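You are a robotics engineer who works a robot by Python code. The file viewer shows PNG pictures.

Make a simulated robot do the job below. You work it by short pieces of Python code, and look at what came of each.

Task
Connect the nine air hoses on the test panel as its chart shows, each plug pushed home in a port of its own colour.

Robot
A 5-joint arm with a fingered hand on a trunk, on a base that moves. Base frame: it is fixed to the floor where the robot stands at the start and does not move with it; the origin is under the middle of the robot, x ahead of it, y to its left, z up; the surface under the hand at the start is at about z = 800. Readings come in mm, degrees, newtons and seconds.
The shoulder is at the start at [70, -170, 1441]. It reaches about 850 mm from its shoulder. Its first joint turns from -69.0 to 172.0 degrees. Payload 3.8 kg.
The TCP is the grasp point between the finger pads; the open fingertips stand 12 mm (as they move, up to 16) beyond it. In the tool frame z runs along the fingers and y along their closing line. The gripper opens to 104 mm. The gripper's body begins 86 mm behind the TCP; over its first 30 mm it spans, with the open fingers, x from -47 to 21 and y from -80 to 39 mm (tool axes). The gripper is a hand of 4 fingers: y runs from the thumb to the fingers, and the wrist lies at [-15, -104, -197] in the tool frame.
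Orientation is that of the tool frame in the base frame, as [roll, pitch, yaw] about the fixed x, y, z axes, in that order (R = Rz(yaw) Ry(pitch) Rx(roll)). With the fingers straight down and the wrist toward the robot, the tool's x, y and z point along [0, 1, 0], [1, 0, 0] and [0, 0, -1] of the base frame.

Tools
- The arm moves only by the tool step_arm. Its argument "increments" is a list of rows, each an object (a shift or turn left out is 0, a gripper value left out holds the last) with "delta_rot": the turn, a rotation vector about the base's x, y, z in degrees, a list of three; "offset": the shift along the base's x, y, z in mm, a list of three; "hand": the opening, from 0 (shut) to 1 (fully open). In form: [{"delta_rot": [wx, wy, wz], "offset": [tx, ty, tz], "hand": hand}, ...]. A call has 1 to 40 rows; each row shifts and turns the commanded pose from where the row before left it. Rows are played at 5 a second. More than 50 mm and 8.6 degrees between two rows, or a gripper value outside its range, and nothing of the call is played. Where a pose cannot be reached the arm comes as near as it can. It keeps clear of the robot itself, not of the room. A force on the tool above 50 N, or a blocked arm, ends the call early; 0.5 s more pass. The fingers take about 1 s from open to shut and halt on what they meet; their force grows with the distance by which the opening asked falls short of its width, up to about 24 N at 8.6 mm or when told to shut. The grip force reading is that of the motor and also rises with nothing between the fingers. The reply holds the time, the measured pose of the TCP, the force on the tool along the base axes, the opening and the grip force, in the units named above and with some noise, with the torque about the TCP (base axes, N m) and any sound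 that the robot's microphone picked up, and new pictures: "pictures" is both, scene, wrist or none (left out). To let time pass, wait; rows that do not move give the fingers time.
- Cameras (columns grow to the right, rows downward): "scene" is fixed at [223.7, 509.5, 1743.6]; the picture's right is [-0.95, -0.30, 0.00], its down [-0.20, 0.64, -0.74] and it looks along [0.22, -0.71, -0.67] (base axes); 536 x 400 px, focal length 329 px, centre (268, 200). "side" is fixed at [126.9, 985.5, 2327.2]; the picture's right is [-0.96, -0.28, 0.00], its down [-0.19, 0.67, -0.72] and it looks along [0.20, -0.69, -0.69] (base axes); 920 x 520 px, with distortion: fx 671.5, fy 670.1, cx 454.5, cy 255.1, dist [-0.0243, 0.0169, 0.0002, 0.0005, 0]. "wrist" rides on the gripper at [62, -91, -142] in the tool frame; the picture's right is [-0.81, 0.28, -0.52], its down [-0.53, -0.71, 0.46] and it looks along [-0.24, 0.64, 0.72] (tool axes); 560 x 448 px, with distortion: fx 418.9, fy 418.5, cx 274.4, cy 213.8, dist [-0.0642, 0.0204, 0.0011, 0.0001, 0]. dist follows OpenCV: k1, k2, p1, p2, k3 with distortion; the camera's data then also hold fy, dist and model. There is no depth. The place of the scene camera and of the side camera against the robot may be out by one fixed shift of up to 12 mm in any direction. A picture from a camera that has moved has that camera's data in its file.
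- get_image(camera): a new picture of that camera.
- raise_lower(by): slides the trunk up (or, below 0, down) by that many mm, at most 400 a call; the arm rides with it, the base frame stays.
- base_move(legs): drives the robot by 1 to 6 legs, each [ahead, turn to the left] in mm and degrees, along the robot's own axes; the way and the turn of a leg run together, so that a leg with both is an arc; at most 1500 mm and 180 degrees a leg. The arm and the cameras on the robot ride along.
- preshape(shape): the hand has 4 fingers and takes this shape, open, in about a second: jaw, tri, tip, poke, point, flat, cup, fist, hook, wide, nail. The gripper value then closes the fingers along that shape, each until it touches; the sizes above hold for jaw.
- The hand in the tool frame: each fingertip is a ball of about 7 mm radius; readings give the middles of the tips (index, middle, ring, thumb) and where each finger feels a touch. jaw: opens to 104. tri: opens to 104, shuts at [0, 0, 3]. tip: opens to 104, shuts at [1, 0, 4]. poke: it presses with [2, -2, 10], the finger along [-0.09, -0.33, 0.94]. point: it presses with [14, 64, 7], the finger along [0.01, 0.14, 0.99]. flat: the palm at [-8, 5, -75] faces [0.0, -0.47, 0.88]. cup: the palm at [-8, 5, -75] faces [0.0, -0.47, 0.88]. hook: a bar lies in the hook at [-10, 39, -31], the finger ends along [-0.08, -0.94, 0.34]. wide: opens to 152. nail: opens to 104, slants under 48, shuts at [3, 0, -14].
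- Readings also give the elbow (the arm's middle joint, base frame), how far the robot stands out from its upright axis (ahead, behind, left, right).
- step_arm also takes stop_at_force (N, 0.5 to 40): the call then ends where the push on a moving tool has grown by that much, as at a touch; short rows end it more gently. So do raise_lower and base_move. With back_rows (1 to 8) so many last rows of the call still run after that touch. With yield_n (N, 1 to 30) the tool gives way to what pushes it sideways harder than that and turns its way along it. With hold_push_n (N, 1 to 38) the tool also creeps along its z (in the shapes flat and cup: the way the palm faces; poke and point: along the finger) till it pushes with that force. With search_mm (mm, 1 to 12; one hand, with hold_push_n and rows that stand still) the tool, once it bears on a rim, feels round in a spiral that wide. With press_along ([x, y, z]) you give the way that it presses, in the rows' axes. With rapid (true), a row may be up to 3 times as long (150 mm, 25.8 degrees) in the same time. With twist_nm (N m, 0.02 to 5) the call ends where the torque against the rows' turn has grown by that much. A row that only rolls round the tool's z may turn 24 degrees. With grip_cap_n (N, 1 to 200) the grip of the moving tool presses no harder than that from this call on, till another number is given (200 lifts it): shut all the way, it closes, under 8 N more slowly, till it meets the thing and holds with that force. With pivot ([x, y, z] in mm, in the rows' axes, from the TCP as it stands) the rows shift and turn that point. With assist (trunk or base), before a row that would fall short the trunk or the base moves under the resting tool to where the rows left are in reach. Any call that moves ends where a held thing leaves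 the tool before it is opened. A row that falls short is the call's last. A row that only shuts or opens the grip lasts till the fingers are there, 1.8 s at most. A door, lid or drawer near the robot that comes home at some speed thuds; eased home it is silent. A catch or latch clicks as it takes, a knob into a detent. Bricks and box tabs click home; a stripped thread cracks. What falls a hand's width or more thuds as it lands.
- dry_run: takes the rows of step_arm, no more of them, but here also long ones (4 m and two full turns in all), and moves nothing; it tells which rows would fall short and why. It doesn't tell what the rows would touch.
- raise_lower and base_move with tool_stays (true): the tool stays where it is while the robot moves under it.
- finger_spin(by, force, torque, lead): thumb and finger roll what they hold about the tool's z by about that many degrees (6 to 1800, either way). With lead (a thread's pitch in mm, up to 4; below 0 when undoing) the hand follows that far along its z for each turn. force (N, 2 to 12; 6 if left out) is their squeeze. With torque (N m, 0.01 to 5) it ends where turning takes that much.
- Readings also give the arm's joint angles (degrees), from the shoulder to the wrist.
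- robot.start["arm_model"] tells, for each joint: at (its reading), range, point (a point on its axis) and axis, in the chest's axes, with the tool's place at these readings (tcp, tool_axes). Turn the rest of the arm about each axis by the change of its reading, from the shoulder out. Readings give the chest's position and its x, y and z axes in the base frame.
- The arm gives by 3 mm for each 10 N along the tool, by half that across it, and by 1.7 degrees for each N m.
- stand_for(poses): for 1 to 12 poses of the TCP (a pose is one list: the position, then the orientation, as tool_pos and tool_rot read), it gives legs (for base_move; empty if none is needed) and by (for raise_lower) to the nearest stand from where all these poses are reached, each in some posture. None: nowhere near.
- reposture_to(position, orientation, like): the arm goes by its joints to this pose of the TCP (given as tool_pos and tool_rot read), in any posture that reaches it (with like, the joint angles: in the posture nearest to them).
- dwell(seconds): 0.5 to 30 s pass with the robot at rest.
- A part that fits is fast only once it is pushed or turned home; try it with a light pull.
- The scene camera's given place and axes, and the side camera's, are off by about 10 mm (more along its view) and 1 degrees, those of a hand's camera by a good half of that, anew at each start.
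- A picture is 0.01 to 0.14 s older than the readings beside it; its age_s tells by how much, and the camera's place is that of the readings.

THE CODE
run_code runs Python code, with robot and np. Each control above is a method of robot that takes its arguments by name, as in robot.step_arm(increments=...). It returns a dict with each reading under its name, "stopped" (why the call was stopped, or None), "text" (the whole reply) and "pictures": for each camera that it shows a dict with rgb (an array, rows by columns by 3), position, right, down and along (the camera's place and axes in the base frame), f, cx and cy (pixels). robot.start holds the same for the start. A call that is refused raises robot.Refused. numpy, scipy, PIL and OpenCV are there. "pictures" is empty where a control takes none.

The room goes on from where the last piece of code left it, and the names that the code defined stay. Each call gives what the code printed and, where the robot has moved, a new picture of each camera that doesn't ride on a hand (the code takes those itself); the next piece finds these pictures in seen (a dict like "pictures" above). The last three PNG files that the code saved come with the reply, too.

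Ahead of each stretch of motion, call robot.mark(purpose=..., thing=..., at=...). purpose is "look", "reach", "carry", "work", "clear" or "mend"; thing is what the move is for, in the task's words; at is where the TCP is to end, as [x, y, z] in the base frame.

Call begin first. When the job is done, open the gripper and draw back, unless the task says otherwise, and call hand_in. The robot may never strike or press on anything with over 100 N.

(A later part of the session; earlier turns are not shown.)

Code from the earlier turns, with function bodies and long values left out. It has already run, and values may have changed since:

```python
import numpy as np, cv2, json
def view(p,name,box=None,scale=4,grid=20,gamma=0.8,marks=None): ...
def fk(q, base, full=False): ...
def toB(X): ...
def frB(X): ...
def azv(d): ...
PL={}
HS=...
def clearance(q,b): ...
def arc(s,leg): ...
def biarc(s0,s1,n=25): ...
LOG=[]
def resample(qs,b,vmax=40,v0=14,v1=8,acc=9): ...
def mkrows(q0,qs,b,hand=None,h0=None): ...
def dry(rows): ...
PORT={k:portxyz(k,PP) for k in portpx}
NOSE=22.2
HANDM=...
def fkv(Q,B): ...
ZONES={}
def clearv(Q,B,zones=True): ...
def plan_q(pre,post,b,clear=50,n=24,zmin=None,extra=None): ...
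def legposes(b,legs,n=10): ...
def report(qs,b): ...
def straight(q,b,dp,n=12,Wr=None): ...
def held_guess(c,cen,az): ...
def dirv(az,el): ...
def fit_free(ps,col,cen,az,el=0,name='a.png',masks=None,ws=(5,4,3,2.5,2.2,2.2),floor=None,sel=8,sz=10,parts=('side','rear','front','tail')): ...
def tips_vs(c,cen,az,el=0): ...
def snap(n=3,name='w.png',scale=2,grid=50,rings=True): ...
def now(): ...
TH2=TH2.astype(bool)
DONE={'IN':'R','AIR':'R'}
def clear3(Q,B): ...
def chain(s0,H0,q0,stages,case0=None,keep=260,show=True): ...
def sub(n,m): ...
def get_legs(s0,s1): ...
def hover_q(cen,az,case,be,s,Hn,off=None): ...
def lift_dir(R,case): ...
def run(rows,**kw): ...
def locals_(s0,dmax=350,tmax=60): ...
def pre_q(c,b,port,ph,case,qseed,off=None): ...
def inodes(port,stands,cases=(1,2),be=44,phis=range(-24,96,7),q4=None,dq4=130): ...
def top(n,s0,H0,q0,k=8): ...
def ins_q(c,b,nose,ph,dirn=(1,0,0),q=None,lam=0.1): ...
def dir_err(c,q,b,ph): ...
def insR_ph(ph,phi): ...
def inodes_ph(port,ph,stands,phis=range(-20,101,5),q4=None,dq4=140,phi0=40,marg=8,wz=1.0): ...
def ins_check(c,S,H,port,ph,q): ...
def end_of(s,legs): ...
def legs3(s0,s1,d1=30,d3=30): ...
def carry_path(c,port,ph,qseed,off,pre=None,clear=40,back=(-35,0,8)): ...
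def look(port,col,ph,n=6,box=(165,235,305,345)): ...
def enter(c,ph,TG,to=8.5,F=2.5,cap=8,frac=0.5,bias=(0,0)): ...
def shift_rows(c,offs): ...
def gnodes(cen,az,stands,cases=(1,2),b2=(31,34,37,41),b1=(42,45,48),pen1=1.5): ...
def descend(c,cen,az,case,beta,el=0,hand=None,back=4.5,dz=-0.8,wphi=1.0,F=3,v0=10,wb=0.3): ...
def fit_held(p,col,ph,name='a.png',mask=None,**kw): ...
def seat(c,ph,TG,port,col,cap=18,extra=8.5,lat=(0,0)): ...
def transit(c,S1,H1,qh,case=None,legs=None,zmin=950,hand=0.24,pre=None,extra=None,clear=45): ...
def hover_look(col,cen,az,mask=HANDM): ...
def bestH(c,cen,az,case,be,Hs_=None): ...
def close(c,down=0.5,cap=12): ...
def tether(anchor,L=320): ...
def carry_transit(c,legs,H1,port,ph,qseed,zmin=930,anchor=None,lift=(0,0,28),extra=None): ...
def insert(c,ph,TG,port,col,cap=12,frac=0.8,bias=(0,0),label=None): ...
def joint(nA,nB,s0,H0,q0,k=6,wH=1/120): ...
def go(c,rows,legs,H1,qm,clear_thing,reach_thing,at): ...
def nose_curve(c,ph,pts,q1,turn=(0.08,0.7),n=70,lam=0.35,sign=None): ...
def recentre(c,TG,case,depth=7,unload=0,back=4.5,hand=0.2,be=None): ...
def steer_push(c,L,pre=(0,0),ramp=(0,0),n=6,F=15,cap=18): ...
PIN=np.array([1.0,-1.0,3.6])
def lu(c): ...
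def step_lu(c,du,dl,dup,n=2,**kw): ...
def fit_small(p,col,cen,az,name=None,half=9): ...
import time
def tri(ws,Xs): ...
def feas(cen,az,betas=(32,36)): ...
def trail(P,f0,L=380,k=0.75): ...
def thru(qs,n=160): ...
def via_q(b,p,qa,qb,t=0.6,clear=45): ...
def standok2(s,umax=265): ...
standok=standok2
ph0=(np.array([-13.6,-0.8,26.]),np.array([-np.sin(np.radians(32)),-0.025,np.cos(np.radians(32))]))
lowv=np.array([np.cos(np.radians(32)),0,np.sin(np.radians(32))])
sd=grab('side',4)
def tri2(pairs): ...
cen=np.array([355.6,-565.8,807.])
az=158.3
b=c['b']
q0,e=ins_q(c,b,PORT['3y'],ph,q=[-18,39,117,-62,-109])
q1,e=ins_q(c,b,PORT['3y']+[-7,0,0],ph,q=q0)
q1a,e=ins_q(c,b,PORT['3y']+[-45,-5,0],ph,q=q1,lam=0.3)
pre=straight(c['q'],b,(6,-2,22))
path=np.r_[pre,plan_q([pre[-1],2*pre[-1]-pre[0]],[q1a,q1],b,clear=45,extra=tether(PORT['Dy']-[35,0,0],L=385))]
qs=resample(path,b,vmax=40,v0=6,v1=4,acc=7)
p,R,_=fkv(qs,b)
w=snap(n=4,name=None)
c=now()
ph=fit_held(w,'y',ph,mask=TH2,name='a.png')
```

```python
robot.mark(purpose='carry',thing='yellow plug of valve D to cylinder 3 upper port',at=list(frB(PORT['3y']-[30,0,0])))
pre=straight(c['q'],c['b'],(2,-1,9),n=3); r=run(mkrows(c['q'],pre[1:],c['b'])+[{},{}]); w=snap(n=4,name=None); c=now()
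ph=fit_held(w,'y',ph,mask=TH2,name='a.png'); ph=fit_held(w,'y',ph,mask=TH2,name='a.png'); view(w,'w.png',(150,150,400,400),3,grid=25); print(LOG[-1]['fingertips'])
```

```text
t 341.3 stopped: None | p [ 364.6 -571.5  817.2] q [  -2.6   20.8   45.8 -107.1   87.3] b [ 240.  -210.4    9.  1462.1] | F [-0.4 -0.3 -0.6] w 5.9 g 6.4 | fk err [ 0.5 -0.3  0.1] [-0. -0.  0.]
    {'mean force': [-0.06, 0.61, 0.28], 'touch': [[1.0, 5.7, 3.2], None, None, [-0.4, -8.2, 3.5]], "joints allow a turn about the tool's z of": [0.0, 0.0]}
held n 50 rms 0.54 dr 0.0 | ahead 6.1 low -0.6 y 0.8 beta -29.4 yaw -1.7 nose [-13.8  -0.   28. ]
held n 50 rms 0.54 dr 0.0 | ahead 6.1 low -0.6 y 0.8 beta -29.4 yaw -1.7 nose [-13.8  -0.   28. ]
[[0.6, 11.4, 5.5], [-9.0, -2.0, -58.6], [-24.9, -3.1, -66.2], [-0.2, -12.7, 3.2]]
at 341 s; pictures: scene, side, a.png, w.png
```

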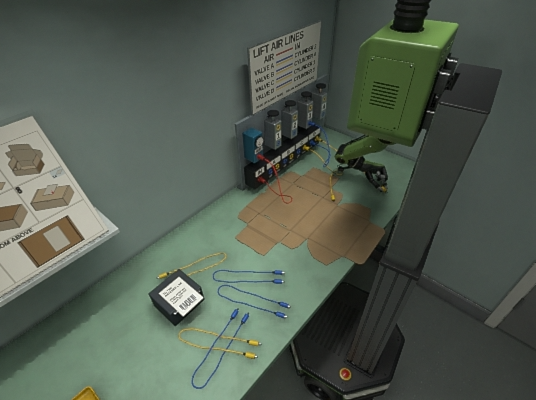

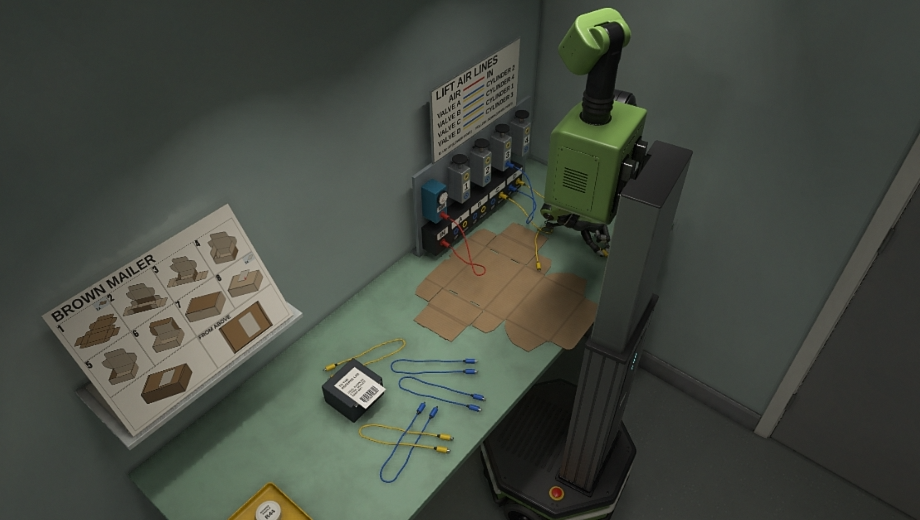

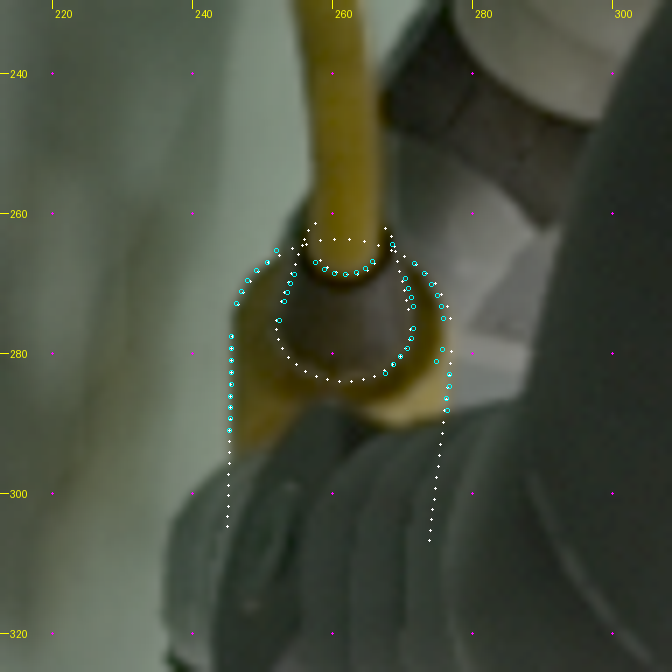

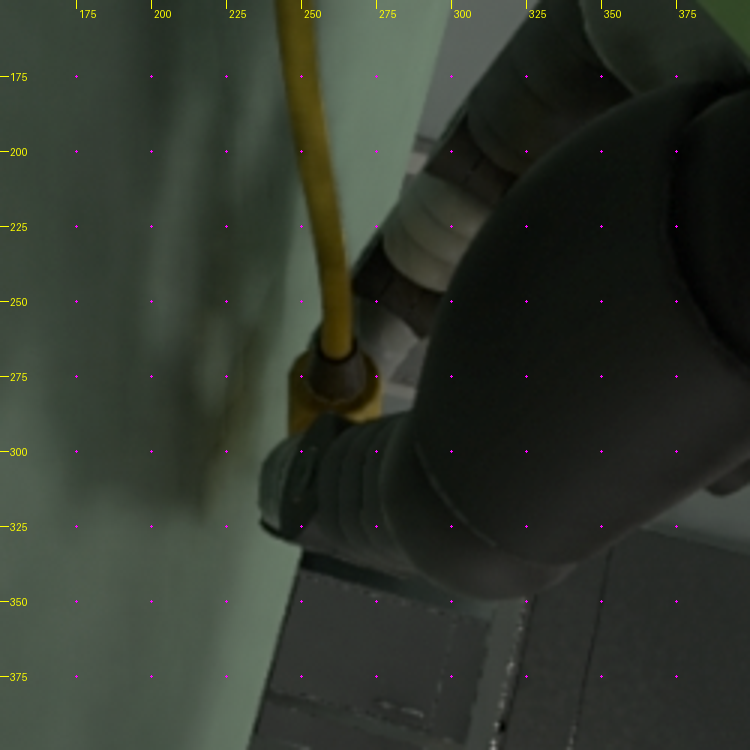

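```python
LOG[-2]['fingertips']=LOG[-1]['fingertips']; LOG[-2]['touch']=LOG[-1]['touch']
ph=fit_held(w,'y',ph,mask=TH2,name=None)
ins_check(c,c['b'],c['b'][3],'3y',ph,[-18,39,117,-62,-109])
b=c['b']; q0,e=ins_q(c,b,PORT['3y'],ph,q=[-18,39,117,-62,-109]); q1,e=ins_q(c,b,PORT['3y']+[-7,0,0],ph,q=q0); q1a,e=ins_q(c,b,PORT['3y']+[-50,-8,0],ph,q=q1,lam=0.3)
te=tether(PORT['Dy']-[35,0,0],L=378); qn=c['q']+np.array([-3,2,14,0,-6.])
path=plan_q([c['q'],qn],[q1a,q1],b,clear=55,extra=lambda p,R:te(p,R)+(np.maximum(0,np.minimum(900,817+np.arange(len(p))*14)-p[:,2])**2).sum()/150)
qs=resample(path,b,vmax=45,v0=10,v1=4,acc=8); report(qs,b); p,R,_=fkv(qs,b)
for i in range(0,len(qs),3): print(qs[i].round(),p[i].round(),'nose',(R[i]@ph[1]).round(1),'low',(R[i]@lowv).round(1),np.linalg.norm(p[i]-PORT['Dy']+[35,0,0]).round())
rows=mkrows(c['q'],qs,b); print(dry(rows),qs[:,3].min())
```

```text
held n 50 rms 0.53 dr -0.0 | ahead 4.3 low -1.0 y -0.4 beta -29.5 yaw -1.7 nose [-13.2  -1.2  26.2]
1462.1 [ -25.   43.  121.  -61. -105.] [ -18.   39.  117.  -63. -112.] [ -15.   37.  114.  -63. -116.] e 0.0 0.0 phi 76.4 79.4 dir [ 0. -0.] [-0.  0.] [-0.  0.] clear [26.0, 37.0, 188.0, 193.0]
rows 35 env [-1  3 10 19 23 34 39 47 57 68 79 78 75 67 62 60 60 62 64 64 63 59 55 54 55 49 47 47 44 41 33 26 20 15 12] self 140.0
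  path [[369, -574, 819], [401, -625, 868], [442, -648, 938], [496, -634, 996], [574, -599, 1036], [659, -576, 1058], [712, -570, 1064]] [ 733. -565. 1064.]
[  -3.   21.   48. -107.   86.] [ 369. -574.  819.] nose [-0.9  0.4 -0. ] low [-0.  0. -1.] 374.0
[  -7.   25.   58. -108.   73.] [ 387. -602.  840.] nose [-1.   0.2 -0. ] low [-0.   0.2 -1. ] 351.0
[ -13.   30.   74. -109.   52.] [ 408. -633.  883.] nose [-1.  -0.1  0. ] low [-0.1  0.3 -0.9] 326.0
[ -17.   34.   88. -110.   32.] [ 433. -647.  925.] nose [-0.9 -0.4  0.1] low [-0.3  0.4 -0.8] 306.0
[ -20.   36.  100. -110.   14.] [ 461. -646.  963.] nose [-0.7 -0.7  0. ] low [-0.5  0.4 -0.7] 288.0
[ -22.   38.  112. -108.   -5.] [ 496. -634.  996.] nose [-0.4 -0.9 -0. ] low [-0.7  0.3 -0.7] 269.0
[ -22.   39.  121. -104.  -22.] [ 540. -614. 1023.] nose [-0.  -1.  -0.1] low [-0.8  0.  -0.6] 247.0
[-22.  39. 126. -95. -41.] [ 592. -592. 1042.] nose [ 0.4 -0.9 -0.1] low [-0.7 -0.3 -0.6] 227.0
[-21.  39. 126. -84. -60.] [ 644. -578. 1055.] nose [ 0.7 -0.7 -0.1] low [-0.6 -0.6 -0.6] 214.0
[-22.  40. 124. -73. -80.] [ 684. -573. 1062.] nose [ 0.9 -0.4 -0. ] low [-0.3 -0.8 -0.5] 208.0
[-22.  41. 121. -65. -99.] [ 712. -570. 1064.] nose [ 1.  -0.1  0. ] low [-0.1 -0.9 -0.3] 207.0
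[ -20.   40.  118.  -62. -110.] [ 730. -566. 1064.] nose [ 1. -0. -0.] low [ 0.  -1.  -0.2] 207.0
every row is in reach -110.0479112000739
at 341 s; pictures: scene, side
```

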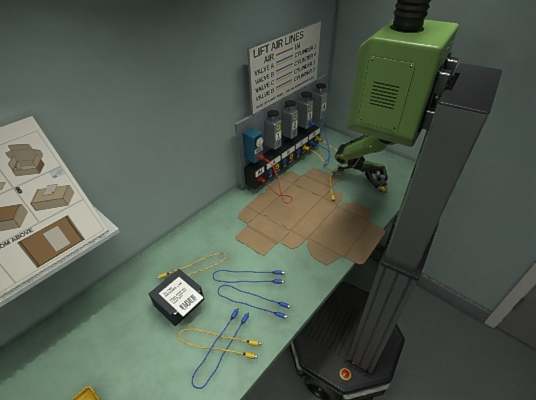

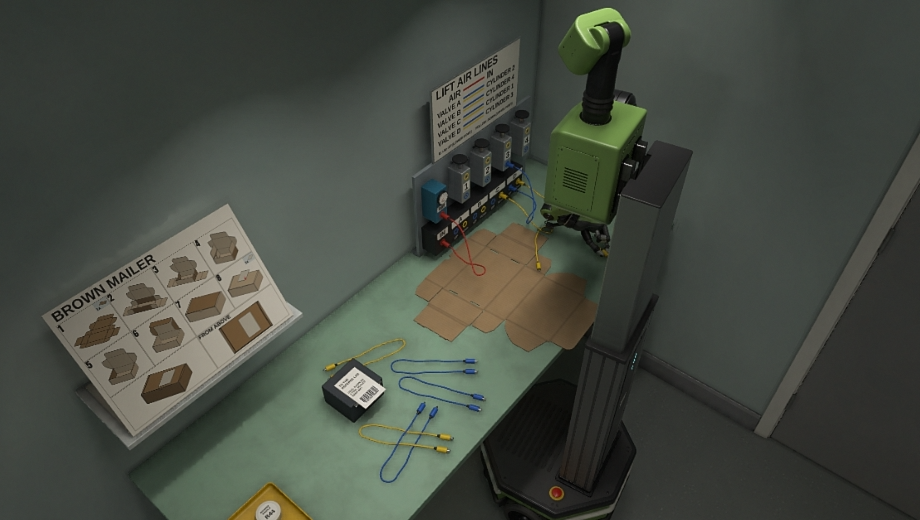

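```python
r=run(rows); assert r['stopped'] is None
c,w,ph,TG=look('3y','y',ph,n=4); view(w,'w.png',None,1.5,grid=50)
```

```text
t 348.6 stopped: None | p [ 733.2 -564.7 1063.5] q [ -19.6   39.3  117.9  -62.8 -111. ] b [ 240.2 -210.3    9.  1462.2] | F [-0.8  0.4 -0.1] w 7.4 g 6.3 | fk err [ 0.1 -0.2 -0.1] [-0.  -0.1 -0.1]
    {'touch': [[0.9, 6.4, 3.2], None, None, [-2.6, -7.7, 3.1]], "joints allow a turn about the tool's z of": [0.0, 0.0]}
rings ['Cy', 'Db', 'Dy', '3b', '4b', '4y'] [0.88 1.38 0.47 0.11 0.05 0.05] max res 0.4
held n 58 rms 0.69 dr 0.1 | ahead 6.4 low -2.6 y -0.3 beta -31.5 yaw -0.8 nose [-16.5  -0.7  26.7]
TG [-0. -0. -0.] nose-port [-3.6  4.9 -0.4] dir [ 1.8 -0.6] rear [-38.8   3.8  -0. ]
at 349 s; pictures: scene, side, a.png, w.png
```

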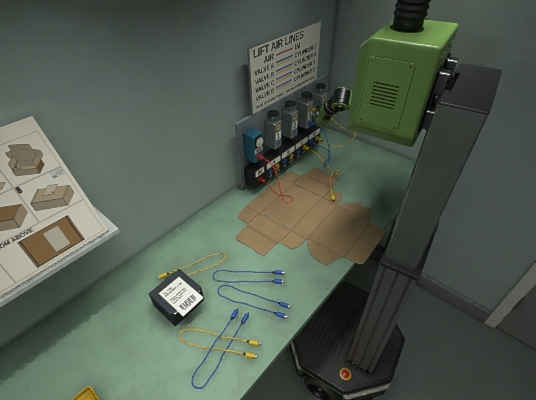

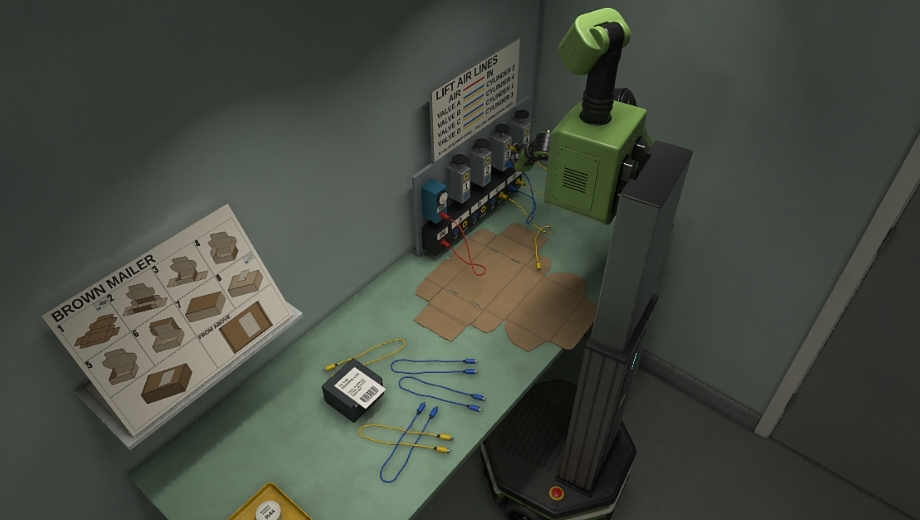

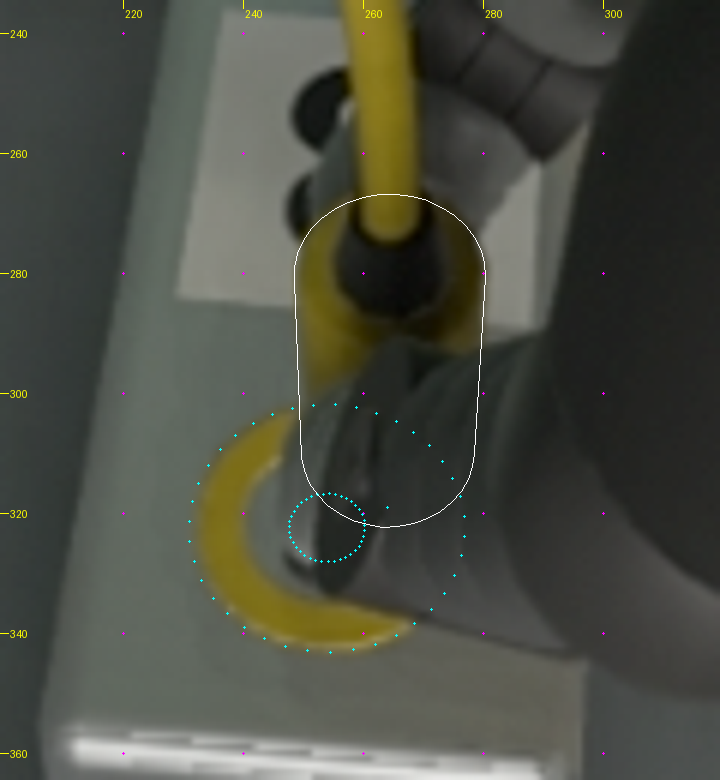

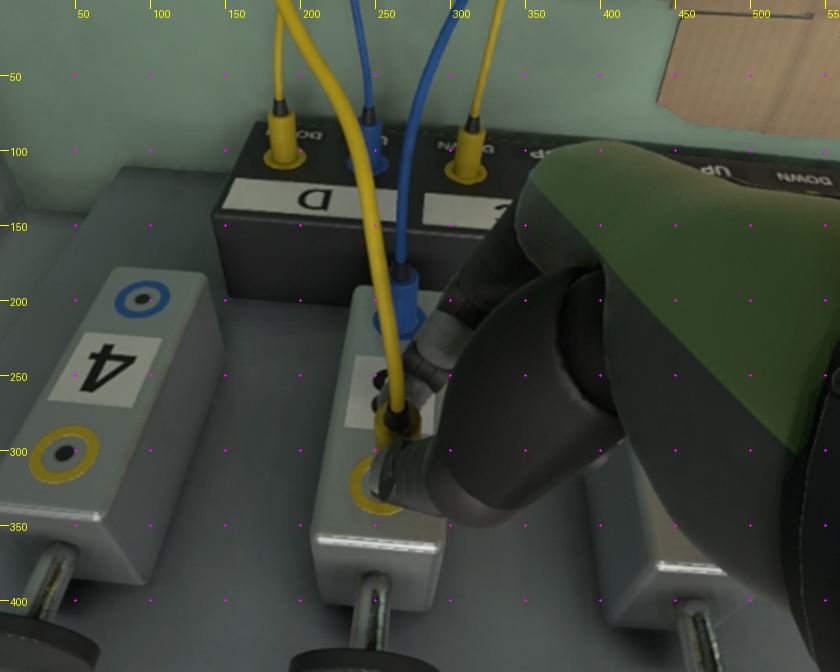

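```python
c,w,ph,TG,ok=insert(c,ph,TG,'3y','y',cap=14,label='yellow plug into cylinder 3 upper port'); print(ok)
```

```text
end q [ -17.   38.  116.  -63. -112.] dir [ 0.4 -0.1]
t 350.8 stopped: stopped in row 8: the force on the tool changed by as much as was asked; the commanded pose now lies on the row's line, as far along as the tool got | p [ 741.  -568.7 1064.7] q [ -18.    39.   116.5  -62.6 -110.5] b [ 239.1 -210.     9.  1461.5] | F [-0.8 -0.1  0.5] w 7.4 g 7.7 | fk err [ 0.7 -0.5  0.5] [-0.  -0.  -0.1]
    {'touch': [[-0.2, 6.0, 3.7], None, None, [-3.4, -7.1, 3.7]], "joints allow a turn about the tool's z of": [0.0, 0.0], 'stopped in row 8': "the force on the tool changed by as much as was asked; the commanded pose now lies on the row's line, as far along as the tool got"}
rings ['Cy', 'Db', 'Dy', '4b', '4y'] [ 0.45  1.68  0.23  0.1  -0.03 -0.01] max res 0.4
held n 62 rms 0.7 dr -0.0 | ahead 5.2 low -2.7 y -0.3 beta -31.0 yaw -0.7 nose [-15.7  -0.6  25.7]
TG [ 0.  0. -0.] nose-port [2.1 0.  1.3] dir [0.1 0. ] rear [-33.1  -0.1   1.3]
t 353.4 stopped: stopped in row 10: the force on the tool changed by as much as was asked; the commanded pose now lies on the row's line, as far along as the tool got | p [ 745.5 -569.1 1063.4] q [ -16.5   38.1  115.1  -62.9 -112. ] b [ 237.  -209.7    9.  1462.3] | F [-8.3 -0.8  3.8] w 6.8 g 17.9 | fk err [1.  0.2 0.5] [-0.1 -0.2 -0.1]
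    {'touch': [[0.4, 4.9, 3.5], None, None, [-5.9, -6.8, 1.6]], "joints allow a turn about the tool's z of": [0.0, 0.0], 'stopped in row 10': "the force on the tool changed by as much as was asked; the commanded pose now lies on the row's line, as far along as the tool got"}
rings ['Bb', 'Cy', 'Db', 'Dy', '4b', '4y'] [ 1.2   1.71  0.43  0.05 -0.03 -0.12] max res 0.5
held n 55 rms 0.73 dr 0.1 | ahead 5.1 low -4.6 y -0.4 beta -29.2 yaw -0.9 nose [-16.6  -0.8  25.3]
NO SNAP nose [ 7.6 -0.1  0.6]
False
at 353 s; pictures: scene, side, a.png
```

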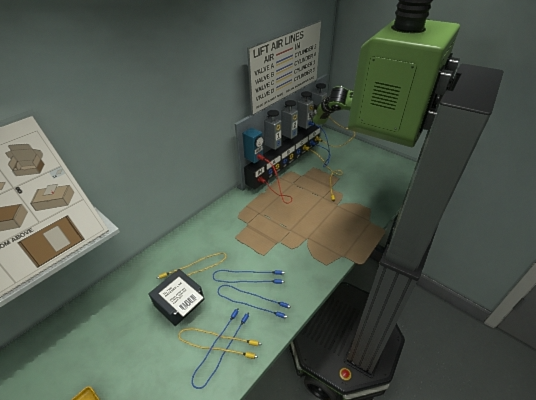

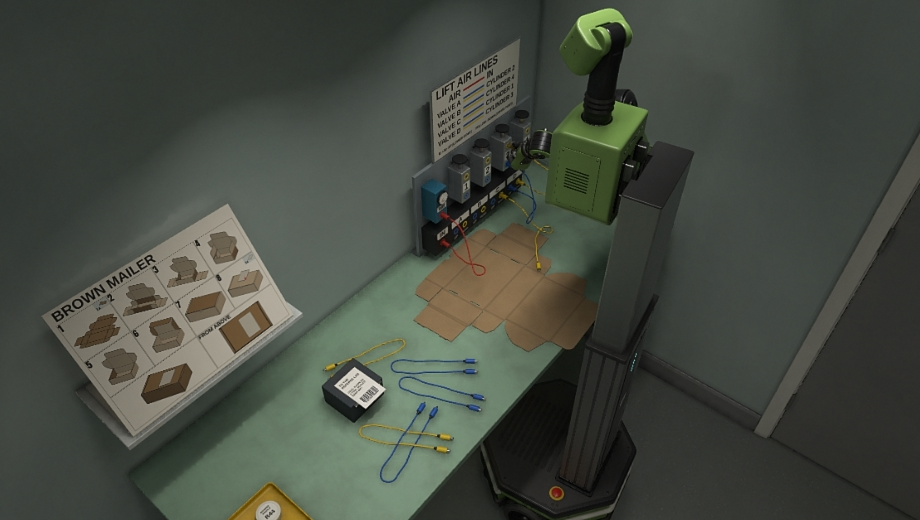

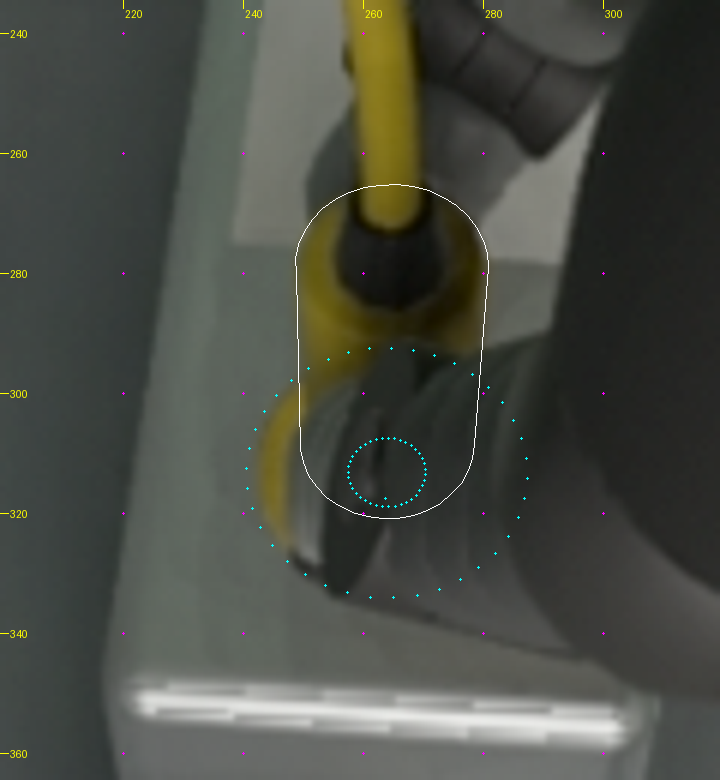

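```python
robot.mark(purpose='mend',thing='yellow plug in cylinder 3 upper port',at=list(frB(c['pt'])))
phn=recentre(c,TG,2,depth=7.3,unload=2.2,back=4.5,hand=0.22)
w=snap(n=4,name=None); c=now(); print(LOG[-1]['fingertips'])
cc,aa,ee=fit_free([w],'y',TG+[7.3-NOSE,0,-1],0,masks=[HANDM],ws=(4,3,2.5,2.2),sz=1.5,sel=5,parts=('side','rear','tail')); print((cc+NOSE*dirv(aa,ee)-TG).round(1))
pin=c['pt']+c['Rt']@PIN; print('pin-plug',(pin-cc).round(1))
```

```text
t 356.3 stopped: None | p [ 748.8 -563.5 1062.6] q [ -15.5   36.6  115.4  -64.6 -114.5] b [ 239.7 -210.2    9.  1462.5] | F [-0.8 -0.  -0.1] w 22.8 g 0.1 | fk err [ 0.8 -0.2 -0. ] [-0.1 -0.   0.1]
    {"joints allow a turn about the tool's z of": [0.0, 0.0]}
rings ['Cy', 'Dy', '3b', '4b', '4y'] [0.95 1.52 0.07 0.12 0.04 0.  ] max res 0.4
[[0.3, 18.7, 3.6], [-9.1, -3.2, -47.2], [-24.2, -7.7, -55.1], [-0.5, -19.3, 2.5]]
free fit [ 754.4 -566.5 1062.8   -3.5   -0.    -0.1] n [13] rms 0.15
[ 7.5 -1.2 -1. ]
pin-plug [-2.5  1.6 -0.2]
at 356 s; pictures: scene, side, a.png
```

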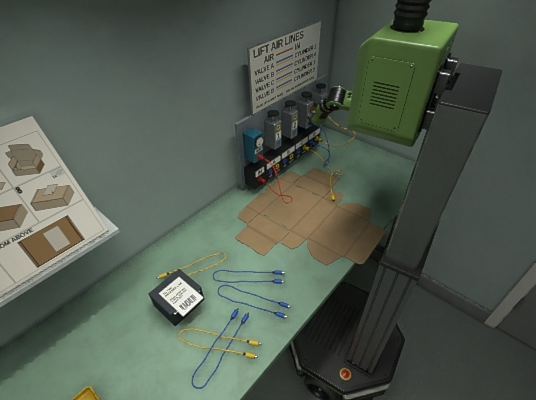

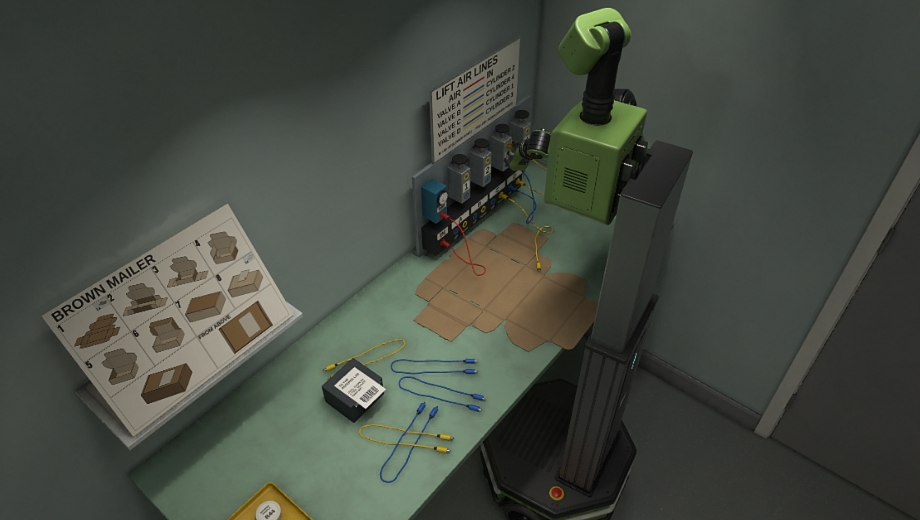

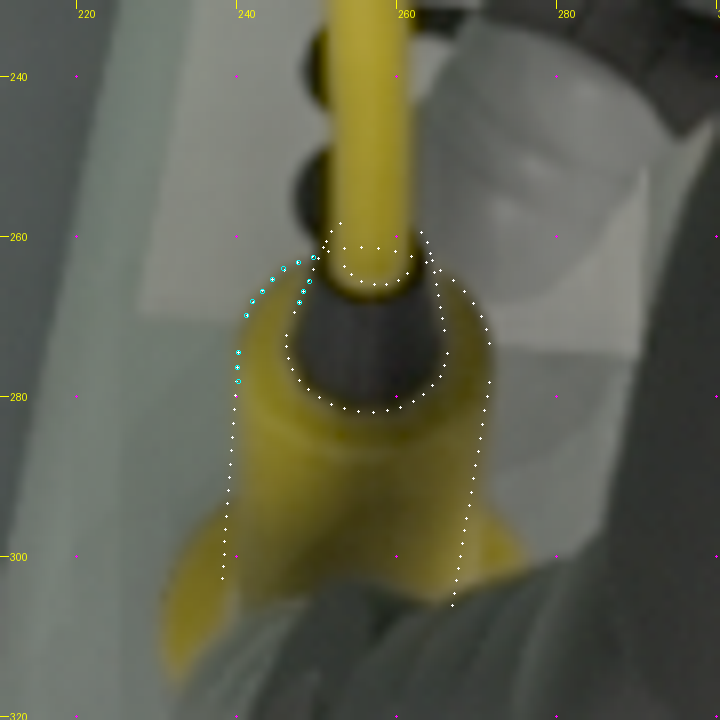

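```python
rows=shift_rows(c,[(-1.5,-1.4,0.5)]); r=run(rows+[{'hand':0.0},{},{}],grip_cap_n=14); w=snap(n=3,name=None); c=now(); print(r['fingertips'])
ph=fit_held(w,'y',phn,mask=TH2,name='a.png'); print((c['pt']+c['Rt']@ph[0]-TG).round(1), toB(r['mean force']).round(1))
```

```text
t 358.2 stopped: None | p [ 746.7 -565.5 1062.3] q [ -16.    37.2  115.6  -64.5 -113.9] b [ 239.9 -210.3    9.  1462.4] | F [ 0.9 -0.  -0.4] w 8.0 g 14.0 | fk err [ 0.5  0.4 -0.7] [ 0.1 -0.1  0.1]
    {'mean force': [0.95, -0.39, 0.55], 'touch': [[0.8, 6.5, 3.5], None, None, [0.1, -8.1, 3.8]], "joints allow a turn about the tool's z of": [0.0, 0.0]}
rings ['Cy', 'Dy', '4b', '4y'] [ 0.96  1.54 -0.1   0.08 -0.04  0.01] max res 0.3
[[0.9, 10.4, 4.3], [-8.3, -4.0, -55.1], [-24.6, -5.6, -63.7], [-0.9, -13.0, 1.9]]
held n 68 rms 0.23 dr -0.0 | ahead 2.3 low -0.4 y -0.5 beta -31.1 yaw -1.7 nose [-12.3  -1.3  24.5]
[ 5.6  0.7 -1.1] [1.  0.  0.6]
at 358 s; pictures: scene, side, a.png
```

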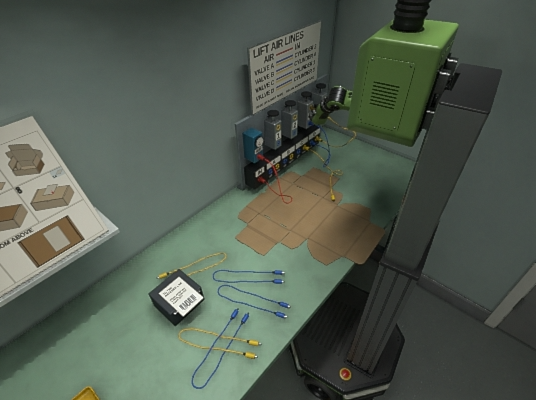

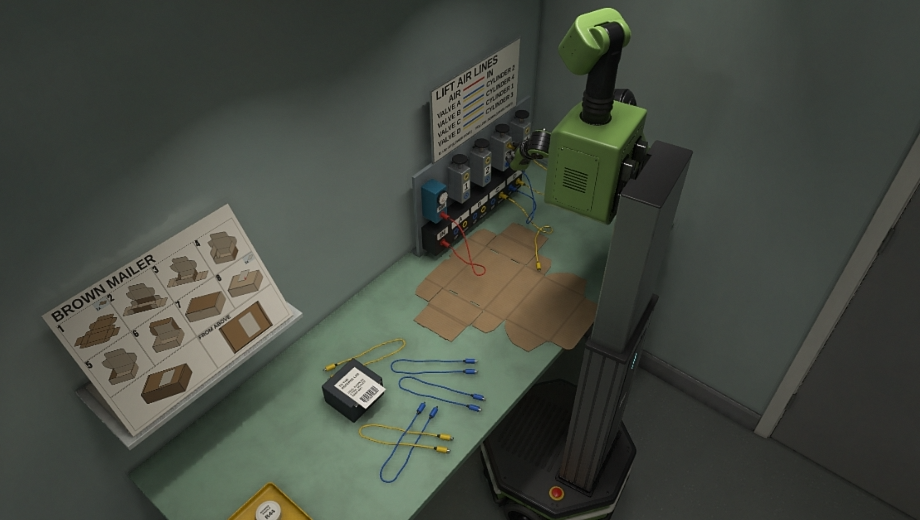

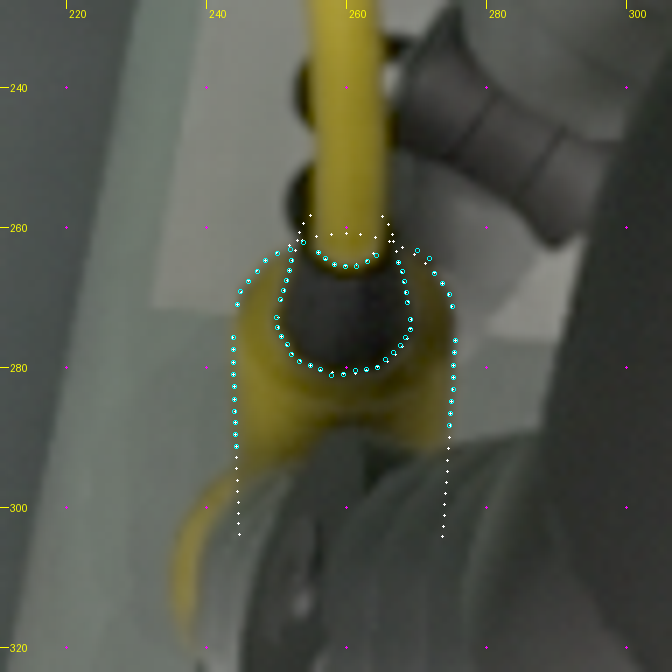

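```python
robot.mark(purpose='work',thing='yellow plug into cylinder 3 upper port',at=list(frB(c['pt']+[5,0,0])))
c,w,ph,ok=seat(c,ph,TG,'3y','y',lat=(0,0.6)); print(ok)
```

```text
t 360.3 stopped: None | p [ 754.  -563.6 1062.3] q [ -14.    36.   114.2  -65.1 -115.9] b [ 237.5 -208.5    9.  1462.3] | F [-11.7   2.4  -1.1] w 7.9 g 17.6 | fk err [ 1.6 -0.1 -0.1] [ 0.1 -0.1  0. ]
    {'touch': [[1.1, 5.2, 3.6], None, None, [2.1, -7.2, 2.8]], "joints allow a turn about the tool's z of": [0.0, 0.0], 'heard': 'snap'}
rings ['Bb', 'Cb', 'Cy', 'Dy', '4b', '4y'] [ 1.02  0.94  0.58  0.05 -0.02 -0.14] max res 0.5
held n 68 rms 0.27 dr -0.1 | ahead -0.3 low 0.7 y -0.5 beta -31.8 yaw -1.4 nose [-10.3  -1.1  22.7]
SNAP nose [ 9.9  0.6 -1.5]
t 361.6 stopped: None | p [ 751.6 -564.5 1062.6] q [ -15.3   36.8  115.2  -64.4 -114.5] b [ 241.  -209.2    9.  1463.1] | F [ 3.3 -0.3  0.1] w 7.4 g 17.9 | fk err [ 0.2 -1.1 -2. ] [0.1 0.  0.1]
    {'mean force': [3.12, -2.17, 0.26], 'touch': [[1.6, 6.3, 3.6], None, None, [0.7, -8.6, 2.7]], "joints allow a turn about the tool's z of": [0.0, 0.0]}
rings ['Bb', 'Cb', 'Cy', 'Dy', '3b', '4b', '4y'] [ 1.58  1.77 -0.47  0.03  0.04 -0.22] max res 0.4
held n 68 rms 0.42 dr -0.1 | ahead 1.6 low 0.6 y -0.6 beta -30.8 yaw -1.7 nose [-11.   -1.3  24.4]
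PULL [ 3.7 -0.7  0.3] nose [10.2  0.4 -1.3]
True
at 362 s; pictures: scene, side
```

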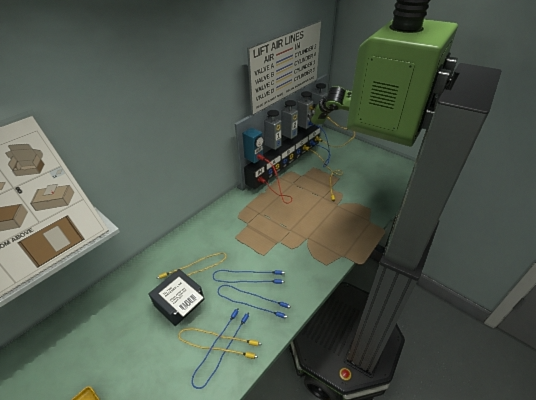

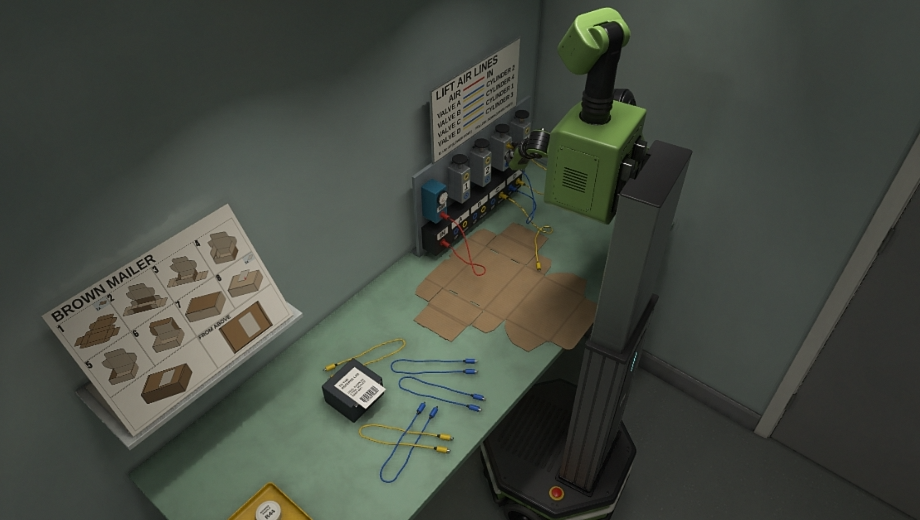

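```python
DONE['3y']='Y4'
ZONES['3y1']=([680,-585,1030],[768,-558,1073]); ZONES['3y2']=([600,-680,880],[690,-575,1045]); ZONES['Dy2']=([590,-690,830],[700,-620,885])
G=np.array([[u,v,p] for u in range(-200,251,25) for v in range(-500,626,25) for p in range(-10,116,5)],float); G=G[standok2(G)]; print(len(G))
t0=time.time()
GL=G[G[:,1]>0]; GR=G[G[:,1]<150]
nB1=gnodes(*PL['B1a'],GL,cases=(2,),b2=(30,32)); nY3=gnodes(*PL['Y3a'],GL,cases=(2,),b2=(30,32)); nB2=gnodes(*PL['B2a'],GL,cases=(2,),b2=(30,32))
nCb=inodes('Cb',GR,cases=(2,),be=32,phis=range(60,91,7)); nBy=inodes('By',GR,cases=(2,),be=32,phis=range(60,91,7)); print(time.time()-t0)
res=chain(c['b'][:3],c['b'][3],c['q'],[nB1,nCb,nY3,nBy,nB2]); print(time.time()-t0)
```

```text
17311
21.156534671783447
total 27.18
  grasp case 2 [125. 150.  70.] 1476.0 [ -12.   16.   55. -107.   93.] x 32 cost 0.54 cl 13.0 291.0 null [-0.03  0.04 -0.06 -0.55 -0.26  0.79] legs [-342.   88.  616.  -27.]
  ins case 2 [   0. -250.   75.] 1372.0 [-56.  59.  60. -27. -23.] x 74 cost 1.15 cl 40.0 13.0 null [-0.06 -0.04 -0.01  0.27 -0.76  0.6 ] legs [-186.    3. -233.    2.]
  grasp case 2 [150. 475.  65.] 1468.0 [ -28.   10.   69. -106.  100.] x 30 cost 0.36 cl 15.0 535.0 null [-0.06  0.04 -0.03 -0.36 -0.3   0.88] legs [306.  12. 438. -22.]
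  ins case 2 [ -25. -100.   70.] 1340.0 [-55.  61.  46. -11. -26.] x 74 cost 1.36 cl 39.0 55.0 null [-0.11 -0.01  0.04  0.27 -0.77  0.59] legs [-163.   12. -439.   -8.]
  grasp case 2 [175. 350.  55.] 1476.0 [ -26.   11.   67. -105.  100.] x 32 cost 0.45 cl 16.0 383.0 null [-0.05  0.05 -0.04 -0.45 -0.24  0.86] legs [233.   0. 261. -15.]
36.6996636390686
at 362 s; pictures: none, as the robot has not moved
```

```python
def legs_opt(s0,s1,verbose=True):
    s0=np.array(s0[:3],float); s1=np.array(s1[:3],float); best=[]
    def ok(legs):
        s=s0; P=[]
        for l in legs: P+= [arc(s,(l[0]*t,l[1]*t)) for t in np.linspace(0.1,1,8)]; s=P[-1]
        return standok(np.array(P)).all()
    def cost(legs): return sum(np.hypot(l[0],6*l[1]) for l in legs)+70*(len(legs)-1)+60*sum(a[0]*b[0]<0 for a,b in zip(legs,legs[1:]))
    l2=get_legs(s0,s1)
    if l2 and ok(l2) and abs(end_of(s0,l2)-s1).max()<3: best.append((cost(l2),l2))
    firsts=[(d,t) for d in np.arange(-250,251,25.) for t in np.arange(-60,61,10.) if d or t]
    M=np.array([arc(s0,l) for l in firsts])
    for l,m,k in zip(firsts,M,standok(M)):
        if not k: continue
        cb,lg=biarc(m,s1[None],25)
        if not np.isfinite(cb[0]): continue
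        legs=[l]+[x for x in(tuple(lg[0][:2]),tuple(lg[0][2:])) if abs(x[0])>1 or abs(x[1])>0.2]
        if (not best or cost(legs)<min(b[0] for b in best)) and ok(legs): best.append((cost(legs),legs))
    c_,l=min(best,key=lambda b:b[0])
    if verbose: print(s1,round(c_),np.round(l).tolist())
    return l,c_
js=top(nB1,c['b'],c['b'][3],c['q'],k=8)
for j in js[:8]: legs_opt(c['b'],nB1['S'][j])
n2=sub(nCb,(nCb['H']>=1455)&(nCb['Q'][:,4]<-60)); js2=top(n2,np.array([125,150,70.]),1476,np.array([-58,65,133,-108,-16.]),k=10)
```

```text
0 7.58 case 2 [125. 150.  70.] 1476.0 [ -12.   16.   55. -107.   93.] x 32 cs 0.54 cl 13.0 291.0 null [-0.03  0.04 -0.06 -0.55 -0.26  0.79] legs [-366.   83.  629.  -22.]
3 8.07 case 2 [100. 150.  70.] 1476.0 [  -9.   18.   51. -105.   91.] x 32 cs 0.82 cl 13.0 290.0 null [-0.01  0.05 -0.07 -0.63 -0.22  0.75] legs [-419.   83.  668.  -22.]
1 8.27 case 2 [150. 250.  65.] 1452.0 [ -26.   19.   70. -107.   92.] x 32 cs 0.63 cl 13.0 290.0 null [-0.04  0.05 -0.06 -0.54 -0.28  0.79] legs [-418.   83.  777.  -27.]
2 8.49 case 2 [150. 275.  65.] 1468.0 [ -26.   19.   64. -101.   92.] x 32 cs 0.73 cl 13.0 290.0 null [-0.04  0.04 -0.06 -0.55 -0.27  0.79] legs [-429.   83.  811.  -27.]
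11 8.92 case 2 [ 75. 125.  70.] 1468.0 [  -4.   20.   48. -106.   89.] x 32 cs 1.11 cl 13.0 291.0 null [-0.    0.05 -0.08 -0.68 -0.18  0.71] legs [-703.    8.  742.   53.]
32 9.46 case 2 [ 50. 125.  70.] 1460.0 [  -3.   22.   46. -106.   87.] x 32 cs 1.51 cl 13.0 290.0 null [ 0.01  0.06 -0.09 -0.75 -0.14  0.65] legs [-737.    8.  754.   53.]
75 10.03 case 2 [ 75. 150.  70.] 1476.0 [  -4.   20.   41. -102.   87.] x 30 cs 1.93 cl 12.0 291.0 null [ 0.01  0.05 -0.09 -0.73 -0.12  0.68] legs [-739.    8.  792.   53.]
6 10.15 case 2 [100. 225.  65.] 1460.0 [ -18.   21.   61. -105.   89.] x 32 cs 0.93 cl 13.0 290.0 null [-0.02  0.05 -0.07 -0.64 -0.22  0.73] legs [-895.    8.  998.   48.]
[125. 150.  70.] 1223 [[-250.0, 30.0], [126.0, 52.0], [356.0, -21.0]]
[100. 150.  70.] 1268 [[-250.0, 30.0], [94.0, 56.0], [383.0, -25.0]]
[150. 250.  65.] 1344 [[-250.0, 30.0], [165.0, 56.0], [425.0, -30.0]]
[150. 275.  65.] 1376 [[-250.0, 30.0], [145.0, 56.0], [469.0, -30.0]]
[ 75. 125.  70.] 1289 [[-250.0, 20.0], [22.0, 64.0], [405.0, -23.0]]
[ 50. 125.  70.] 1344 [[-250.0, 20.0], [35.0, 72.0], [391.0, -31.0]]
[ 75. 150.  70.] 1319 [[-250.0, 20.0], [58.0, 68.0], [398.0, -27.0]]
[100. 225.  65.] 1408 [[-250.0, 20.0], [107.0, 72.0], [435.0, -36.0]]
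40 4.47 case 2 [  25. -275.   55.] 1468.0 [-14.  44.  47. -17. -64.] x 60 cs 0.94 cl 42.0 16.0 null [ 0.07 -0.01  0.02  0.24  0.97  0.09] legs [-347.   17.  -93.  -32.]
42 4.51 case 2 [  25. -225.   45.] 1460.0 [ -3.  40.  43. -19. -84.] x 67 cs 0.96 cl 42.0 15.0 null [ 0.05 -0.04  0.03  0.48  0.85  0.24] legs [-289.   17. -104.  -42.]
19 4.51 case 2 [  25. -300.   50.] 1468.0 [ -6.  40.  50. -22. -74.] x 60 cs 0.73 cl 42.0 16.0 null [ 0.06 -0.03  0.03  0.37  0.9   0.22] legs [-423.   17.  -41.  -37.]
18 4.53 case 2 [   0. -350.   50.] 1460.0 [  2.  37.  47. -26. -80.] x 60 cs 0.72 cl 42.0 16.0 null [ 0.04 -0.04  0.04  0.45  0.84  0.3 ] legs [-395.   17. -125.  -37.]
36 4.56 case 2 [   0. -350.   55.] 1468.0 [ -2.  40.  44. -23. -72.] x 60 cs 0.89 cl 42.0 16.0 null [ 0.05 -0.03  0.04  0.37  0.91  0.22] legs [-354.   17. -165.  -32.]
17 4.6 case 2 [  50. -275.   45.] 1460.0 [ -9.  39.  58. -25. -76.] x 60 cs 0.72 cl 42.0 16.0 null [ 0.06 -0.03  0.03  0.39  0.89  0.24] legs [-349.   25.  -90.  -50.]
53 4.64 case 2 [  50. -175.   45.] 1468.0 [ -8.  42.  41. -13. -80.] x 67 cs 1.09 cl 42.0 15.0 null [ 0.07 -0.03  0.02  0.43  0.89  0.18] legs [-300.   17.  -37.  -42.]
5 4.65 case 2 [  50. -275.   40.] 1476.0 [ -0.  34.  51. -22. -87.] x 60 cs 0.65 cl 42.0 16.0 null [ 0.05 -0.04  0.03  0.51  0.78  0.37] legs [-364.   25.  -76.  -55.]
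20 4.65 case 2 [  25. -300.   45.] 1476.0 [  1.  35.  45. -21. -83.] x 60 cs 0.76 cl 42.0 16.0 null [ 0.05 -0.04  0.03  0.48  0.81  0.33] legs [-431.   17.  -33.  -42.]
32 4.67 case 2 [  50. -200.   35.] 1460.0 [  2.  35.  48. -22. -96.] x 67 cs 0.81 cl 42.0 14.0 null [ 0.04 -0.05  0.03  0.58  0.72  0.37] legs [-351.   17.   -9.  -52.]
at 362 s; pictures: none, as the robot has not moved
```

```python
cen,az=fit_small(sd,'b',*PL['B1a']); off=azv(az)*-22+[0,0,33]
S1=[125,150,70]; legs,_=legs_opt(c['b'],S1); H1,qg,qh=hover_q(cen,az,2,30.5,S1,1470,off=off); print(H1,qg.round(),qh.round())
for S in ([135,150,70],[135,160,69],[125,165,69],[140,175,68]):
    o=hover_q(cen,az,2,30.5,S,1470,off=off); print(S,standok(np.array(S,float)),o[0],o[1].round(),o[2].round())
pre=straight(c['q'],c['b'],[-16,14,2],n=6); pre=np.r_[pre,straight(pre[-1],c['b'],[-20,14,4],n=6)[1:]]
```

```text
small fit [ 430.2   50.2 -141.6] 8.392
[125. 150.  70.] 1223 [[-250.0, 30.0], [126.0, 52.0], [356.0, -21.0]]
1481.0 [  -8.   16.   48. -104.   92.] [ -11.   18.   59. -113.   91.]
[135, 150, 70] True 1478.0 [ -10.   15.   51. -106.   93.] [ -12.   17.   62. -114.   92.]
[135, 160, 69] True 1469.0 [ -13.   16.   56. -108.   93.] [ -14.   18.   65. -114.   91.]
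[125, 165, 69] True 1476.0 [ -11.   17.   51. -105.   92.] [ -13.   19.   61. -114.   91.]
[140, 175, 68] True 1461.0 [ -16.   16.   61. -110.   92.] [ -17.   18.   70. -114.   91.]
at 362 s; pictures: none, as the robot has not moved
```

```python
S1=[130,165,69]; legs,_=legs_opt(c['b'],S1); H1,qg,qh=hover_q(cen,az,2,30.5,S1,1470,off=off); print(H1,qg.round(),qh.round())
rows,legs,qm=transit(c,S1,H1,qh,case=2,legs=legs,pre=pre,zmin=960)
print(dry(rows)); Bs=legposes(c['b'],legs); e_=clearv(np.tile(qm,(len(Bs),1)),Bs); print(e_[0].round(), e_[2][::4].round().tolist())
```

```text
[130. 165.  69.] 1241 [[-250.0, 40.0], [148.0, 44.0], [364.0, -24.0]]
1474.0 [ -12.   16.   53. -106.   92.] [ -14.   18.   63. -114.   91.]
mid [ -38.   24.  121. -107.  -27.] clear 123.0 135.0 hand [ 360. -549.  960.] [ 424. -296.  960.] [484.  98. 960.]
rows 21 env [-21 -10   4  17  24  34  48  49  49  53  61  74  91 110 124 132 140 143 140 138 137] self 111.0
  path [[746, -559, 1065], [690, -521, 1067], [631, -506, 1044], [571, -505, 1016], [505, -518, 990], [435, -540, 971], [375, -551, 962]] [ 360. -549.  960.]
legs [[-250.0, 40.0], [148.0, 44.0], [364.0, -24.0]]
rows 23 env [128 124 118 111 105 100  95  87  76  65  55  44  34  26  19  14  11  10   4  -2  -5  -5  -5] self 126.0
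  path [[484, 96, 969], [481, 90, 951], [478, 87, 921], [476, 84, 885], [474, 80, 854], [470, 73, 834], [463, 68, 832], [455, 68, 841]] [455.  69. 842.]
every row is in reach
[137. 137. 137. 137. 137. 137. 137. 137. 137. 137. 137. 137. 137. 137. 137. 137. 137. 137. 137. 137. 137. 137. 137. 137. 137. 137. 137. 137. 137.
 123.] [[360.0, -549.0, 960.0], [353.0, -531.0, 960.0], [341.0, -515.0, 960.0], [383.0, -430.0, 960.0], [430.0, -249.0, 960.0], [424.0, -109.0, 960.0], [440.0, -14.0, 960.0], [473.0, 76.0, 960.0]]
at 362 s; pictures: scene, side
```

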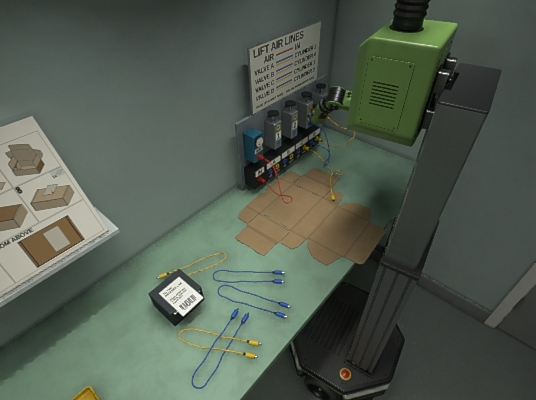

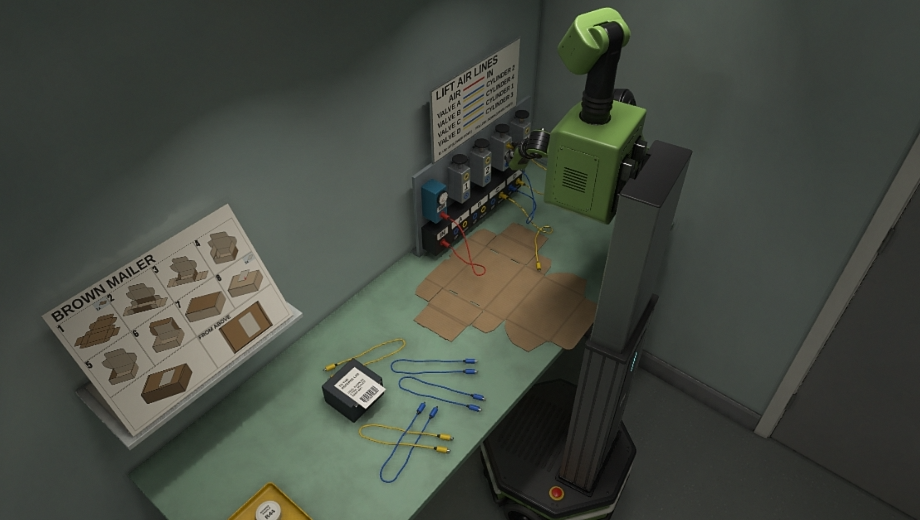

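```python
b1=np.r_[end_of(c['b'],legs),H1]; print(clearance(qh,b1),clearance(qg,b1)); p,R=fk(qh,b1); h=np.array(HS,float); print((p+h[:,:3]@R.T).round()[-4:]); print(fkv(qh[None],b1)[2].round())
print([float(x[0].round()) for x in clear3(qh,b1)],[float(x[0].round()) for x in clear3(qg,b1)], clearv(qg,b1)[0])
```

```text
{'hand': np.float64(-5.0450432175424), 'hw': ('printer', 12), 'arm': np.float64(90.3438153096964), 'aw': 'printer', 'tcp': np.float64(30.4372789223479), 'self': np.float64(126.43122608106336)} {'hand': np.float64(11.20726170771627), 'hw': ('bench', 0), 'arm': np.float64(76.4124328934941), 'aw': 'printer', 'tcp': np.float64(-1.0613242032087555), 'self': np.float64(118.89608277303412)}
[[504. 192. 928.]
 [511. 254. 954.]
 [517. 258. 869.]
 [514. 246. 868.]]
[[[ 248.  195. 1474.]
  [ 313.  170. 1474.]
  [ 395.   87. 1154.]
  [ 511.  254.  954.]
  [ 503.  204.  932.]]]
[-5.0, 298.0, 90.0, 126.0] [11.0, 290.0, 76.0, 119.0] [-9.123]
at 362 s; pictures: none, as the robot has not moved
```

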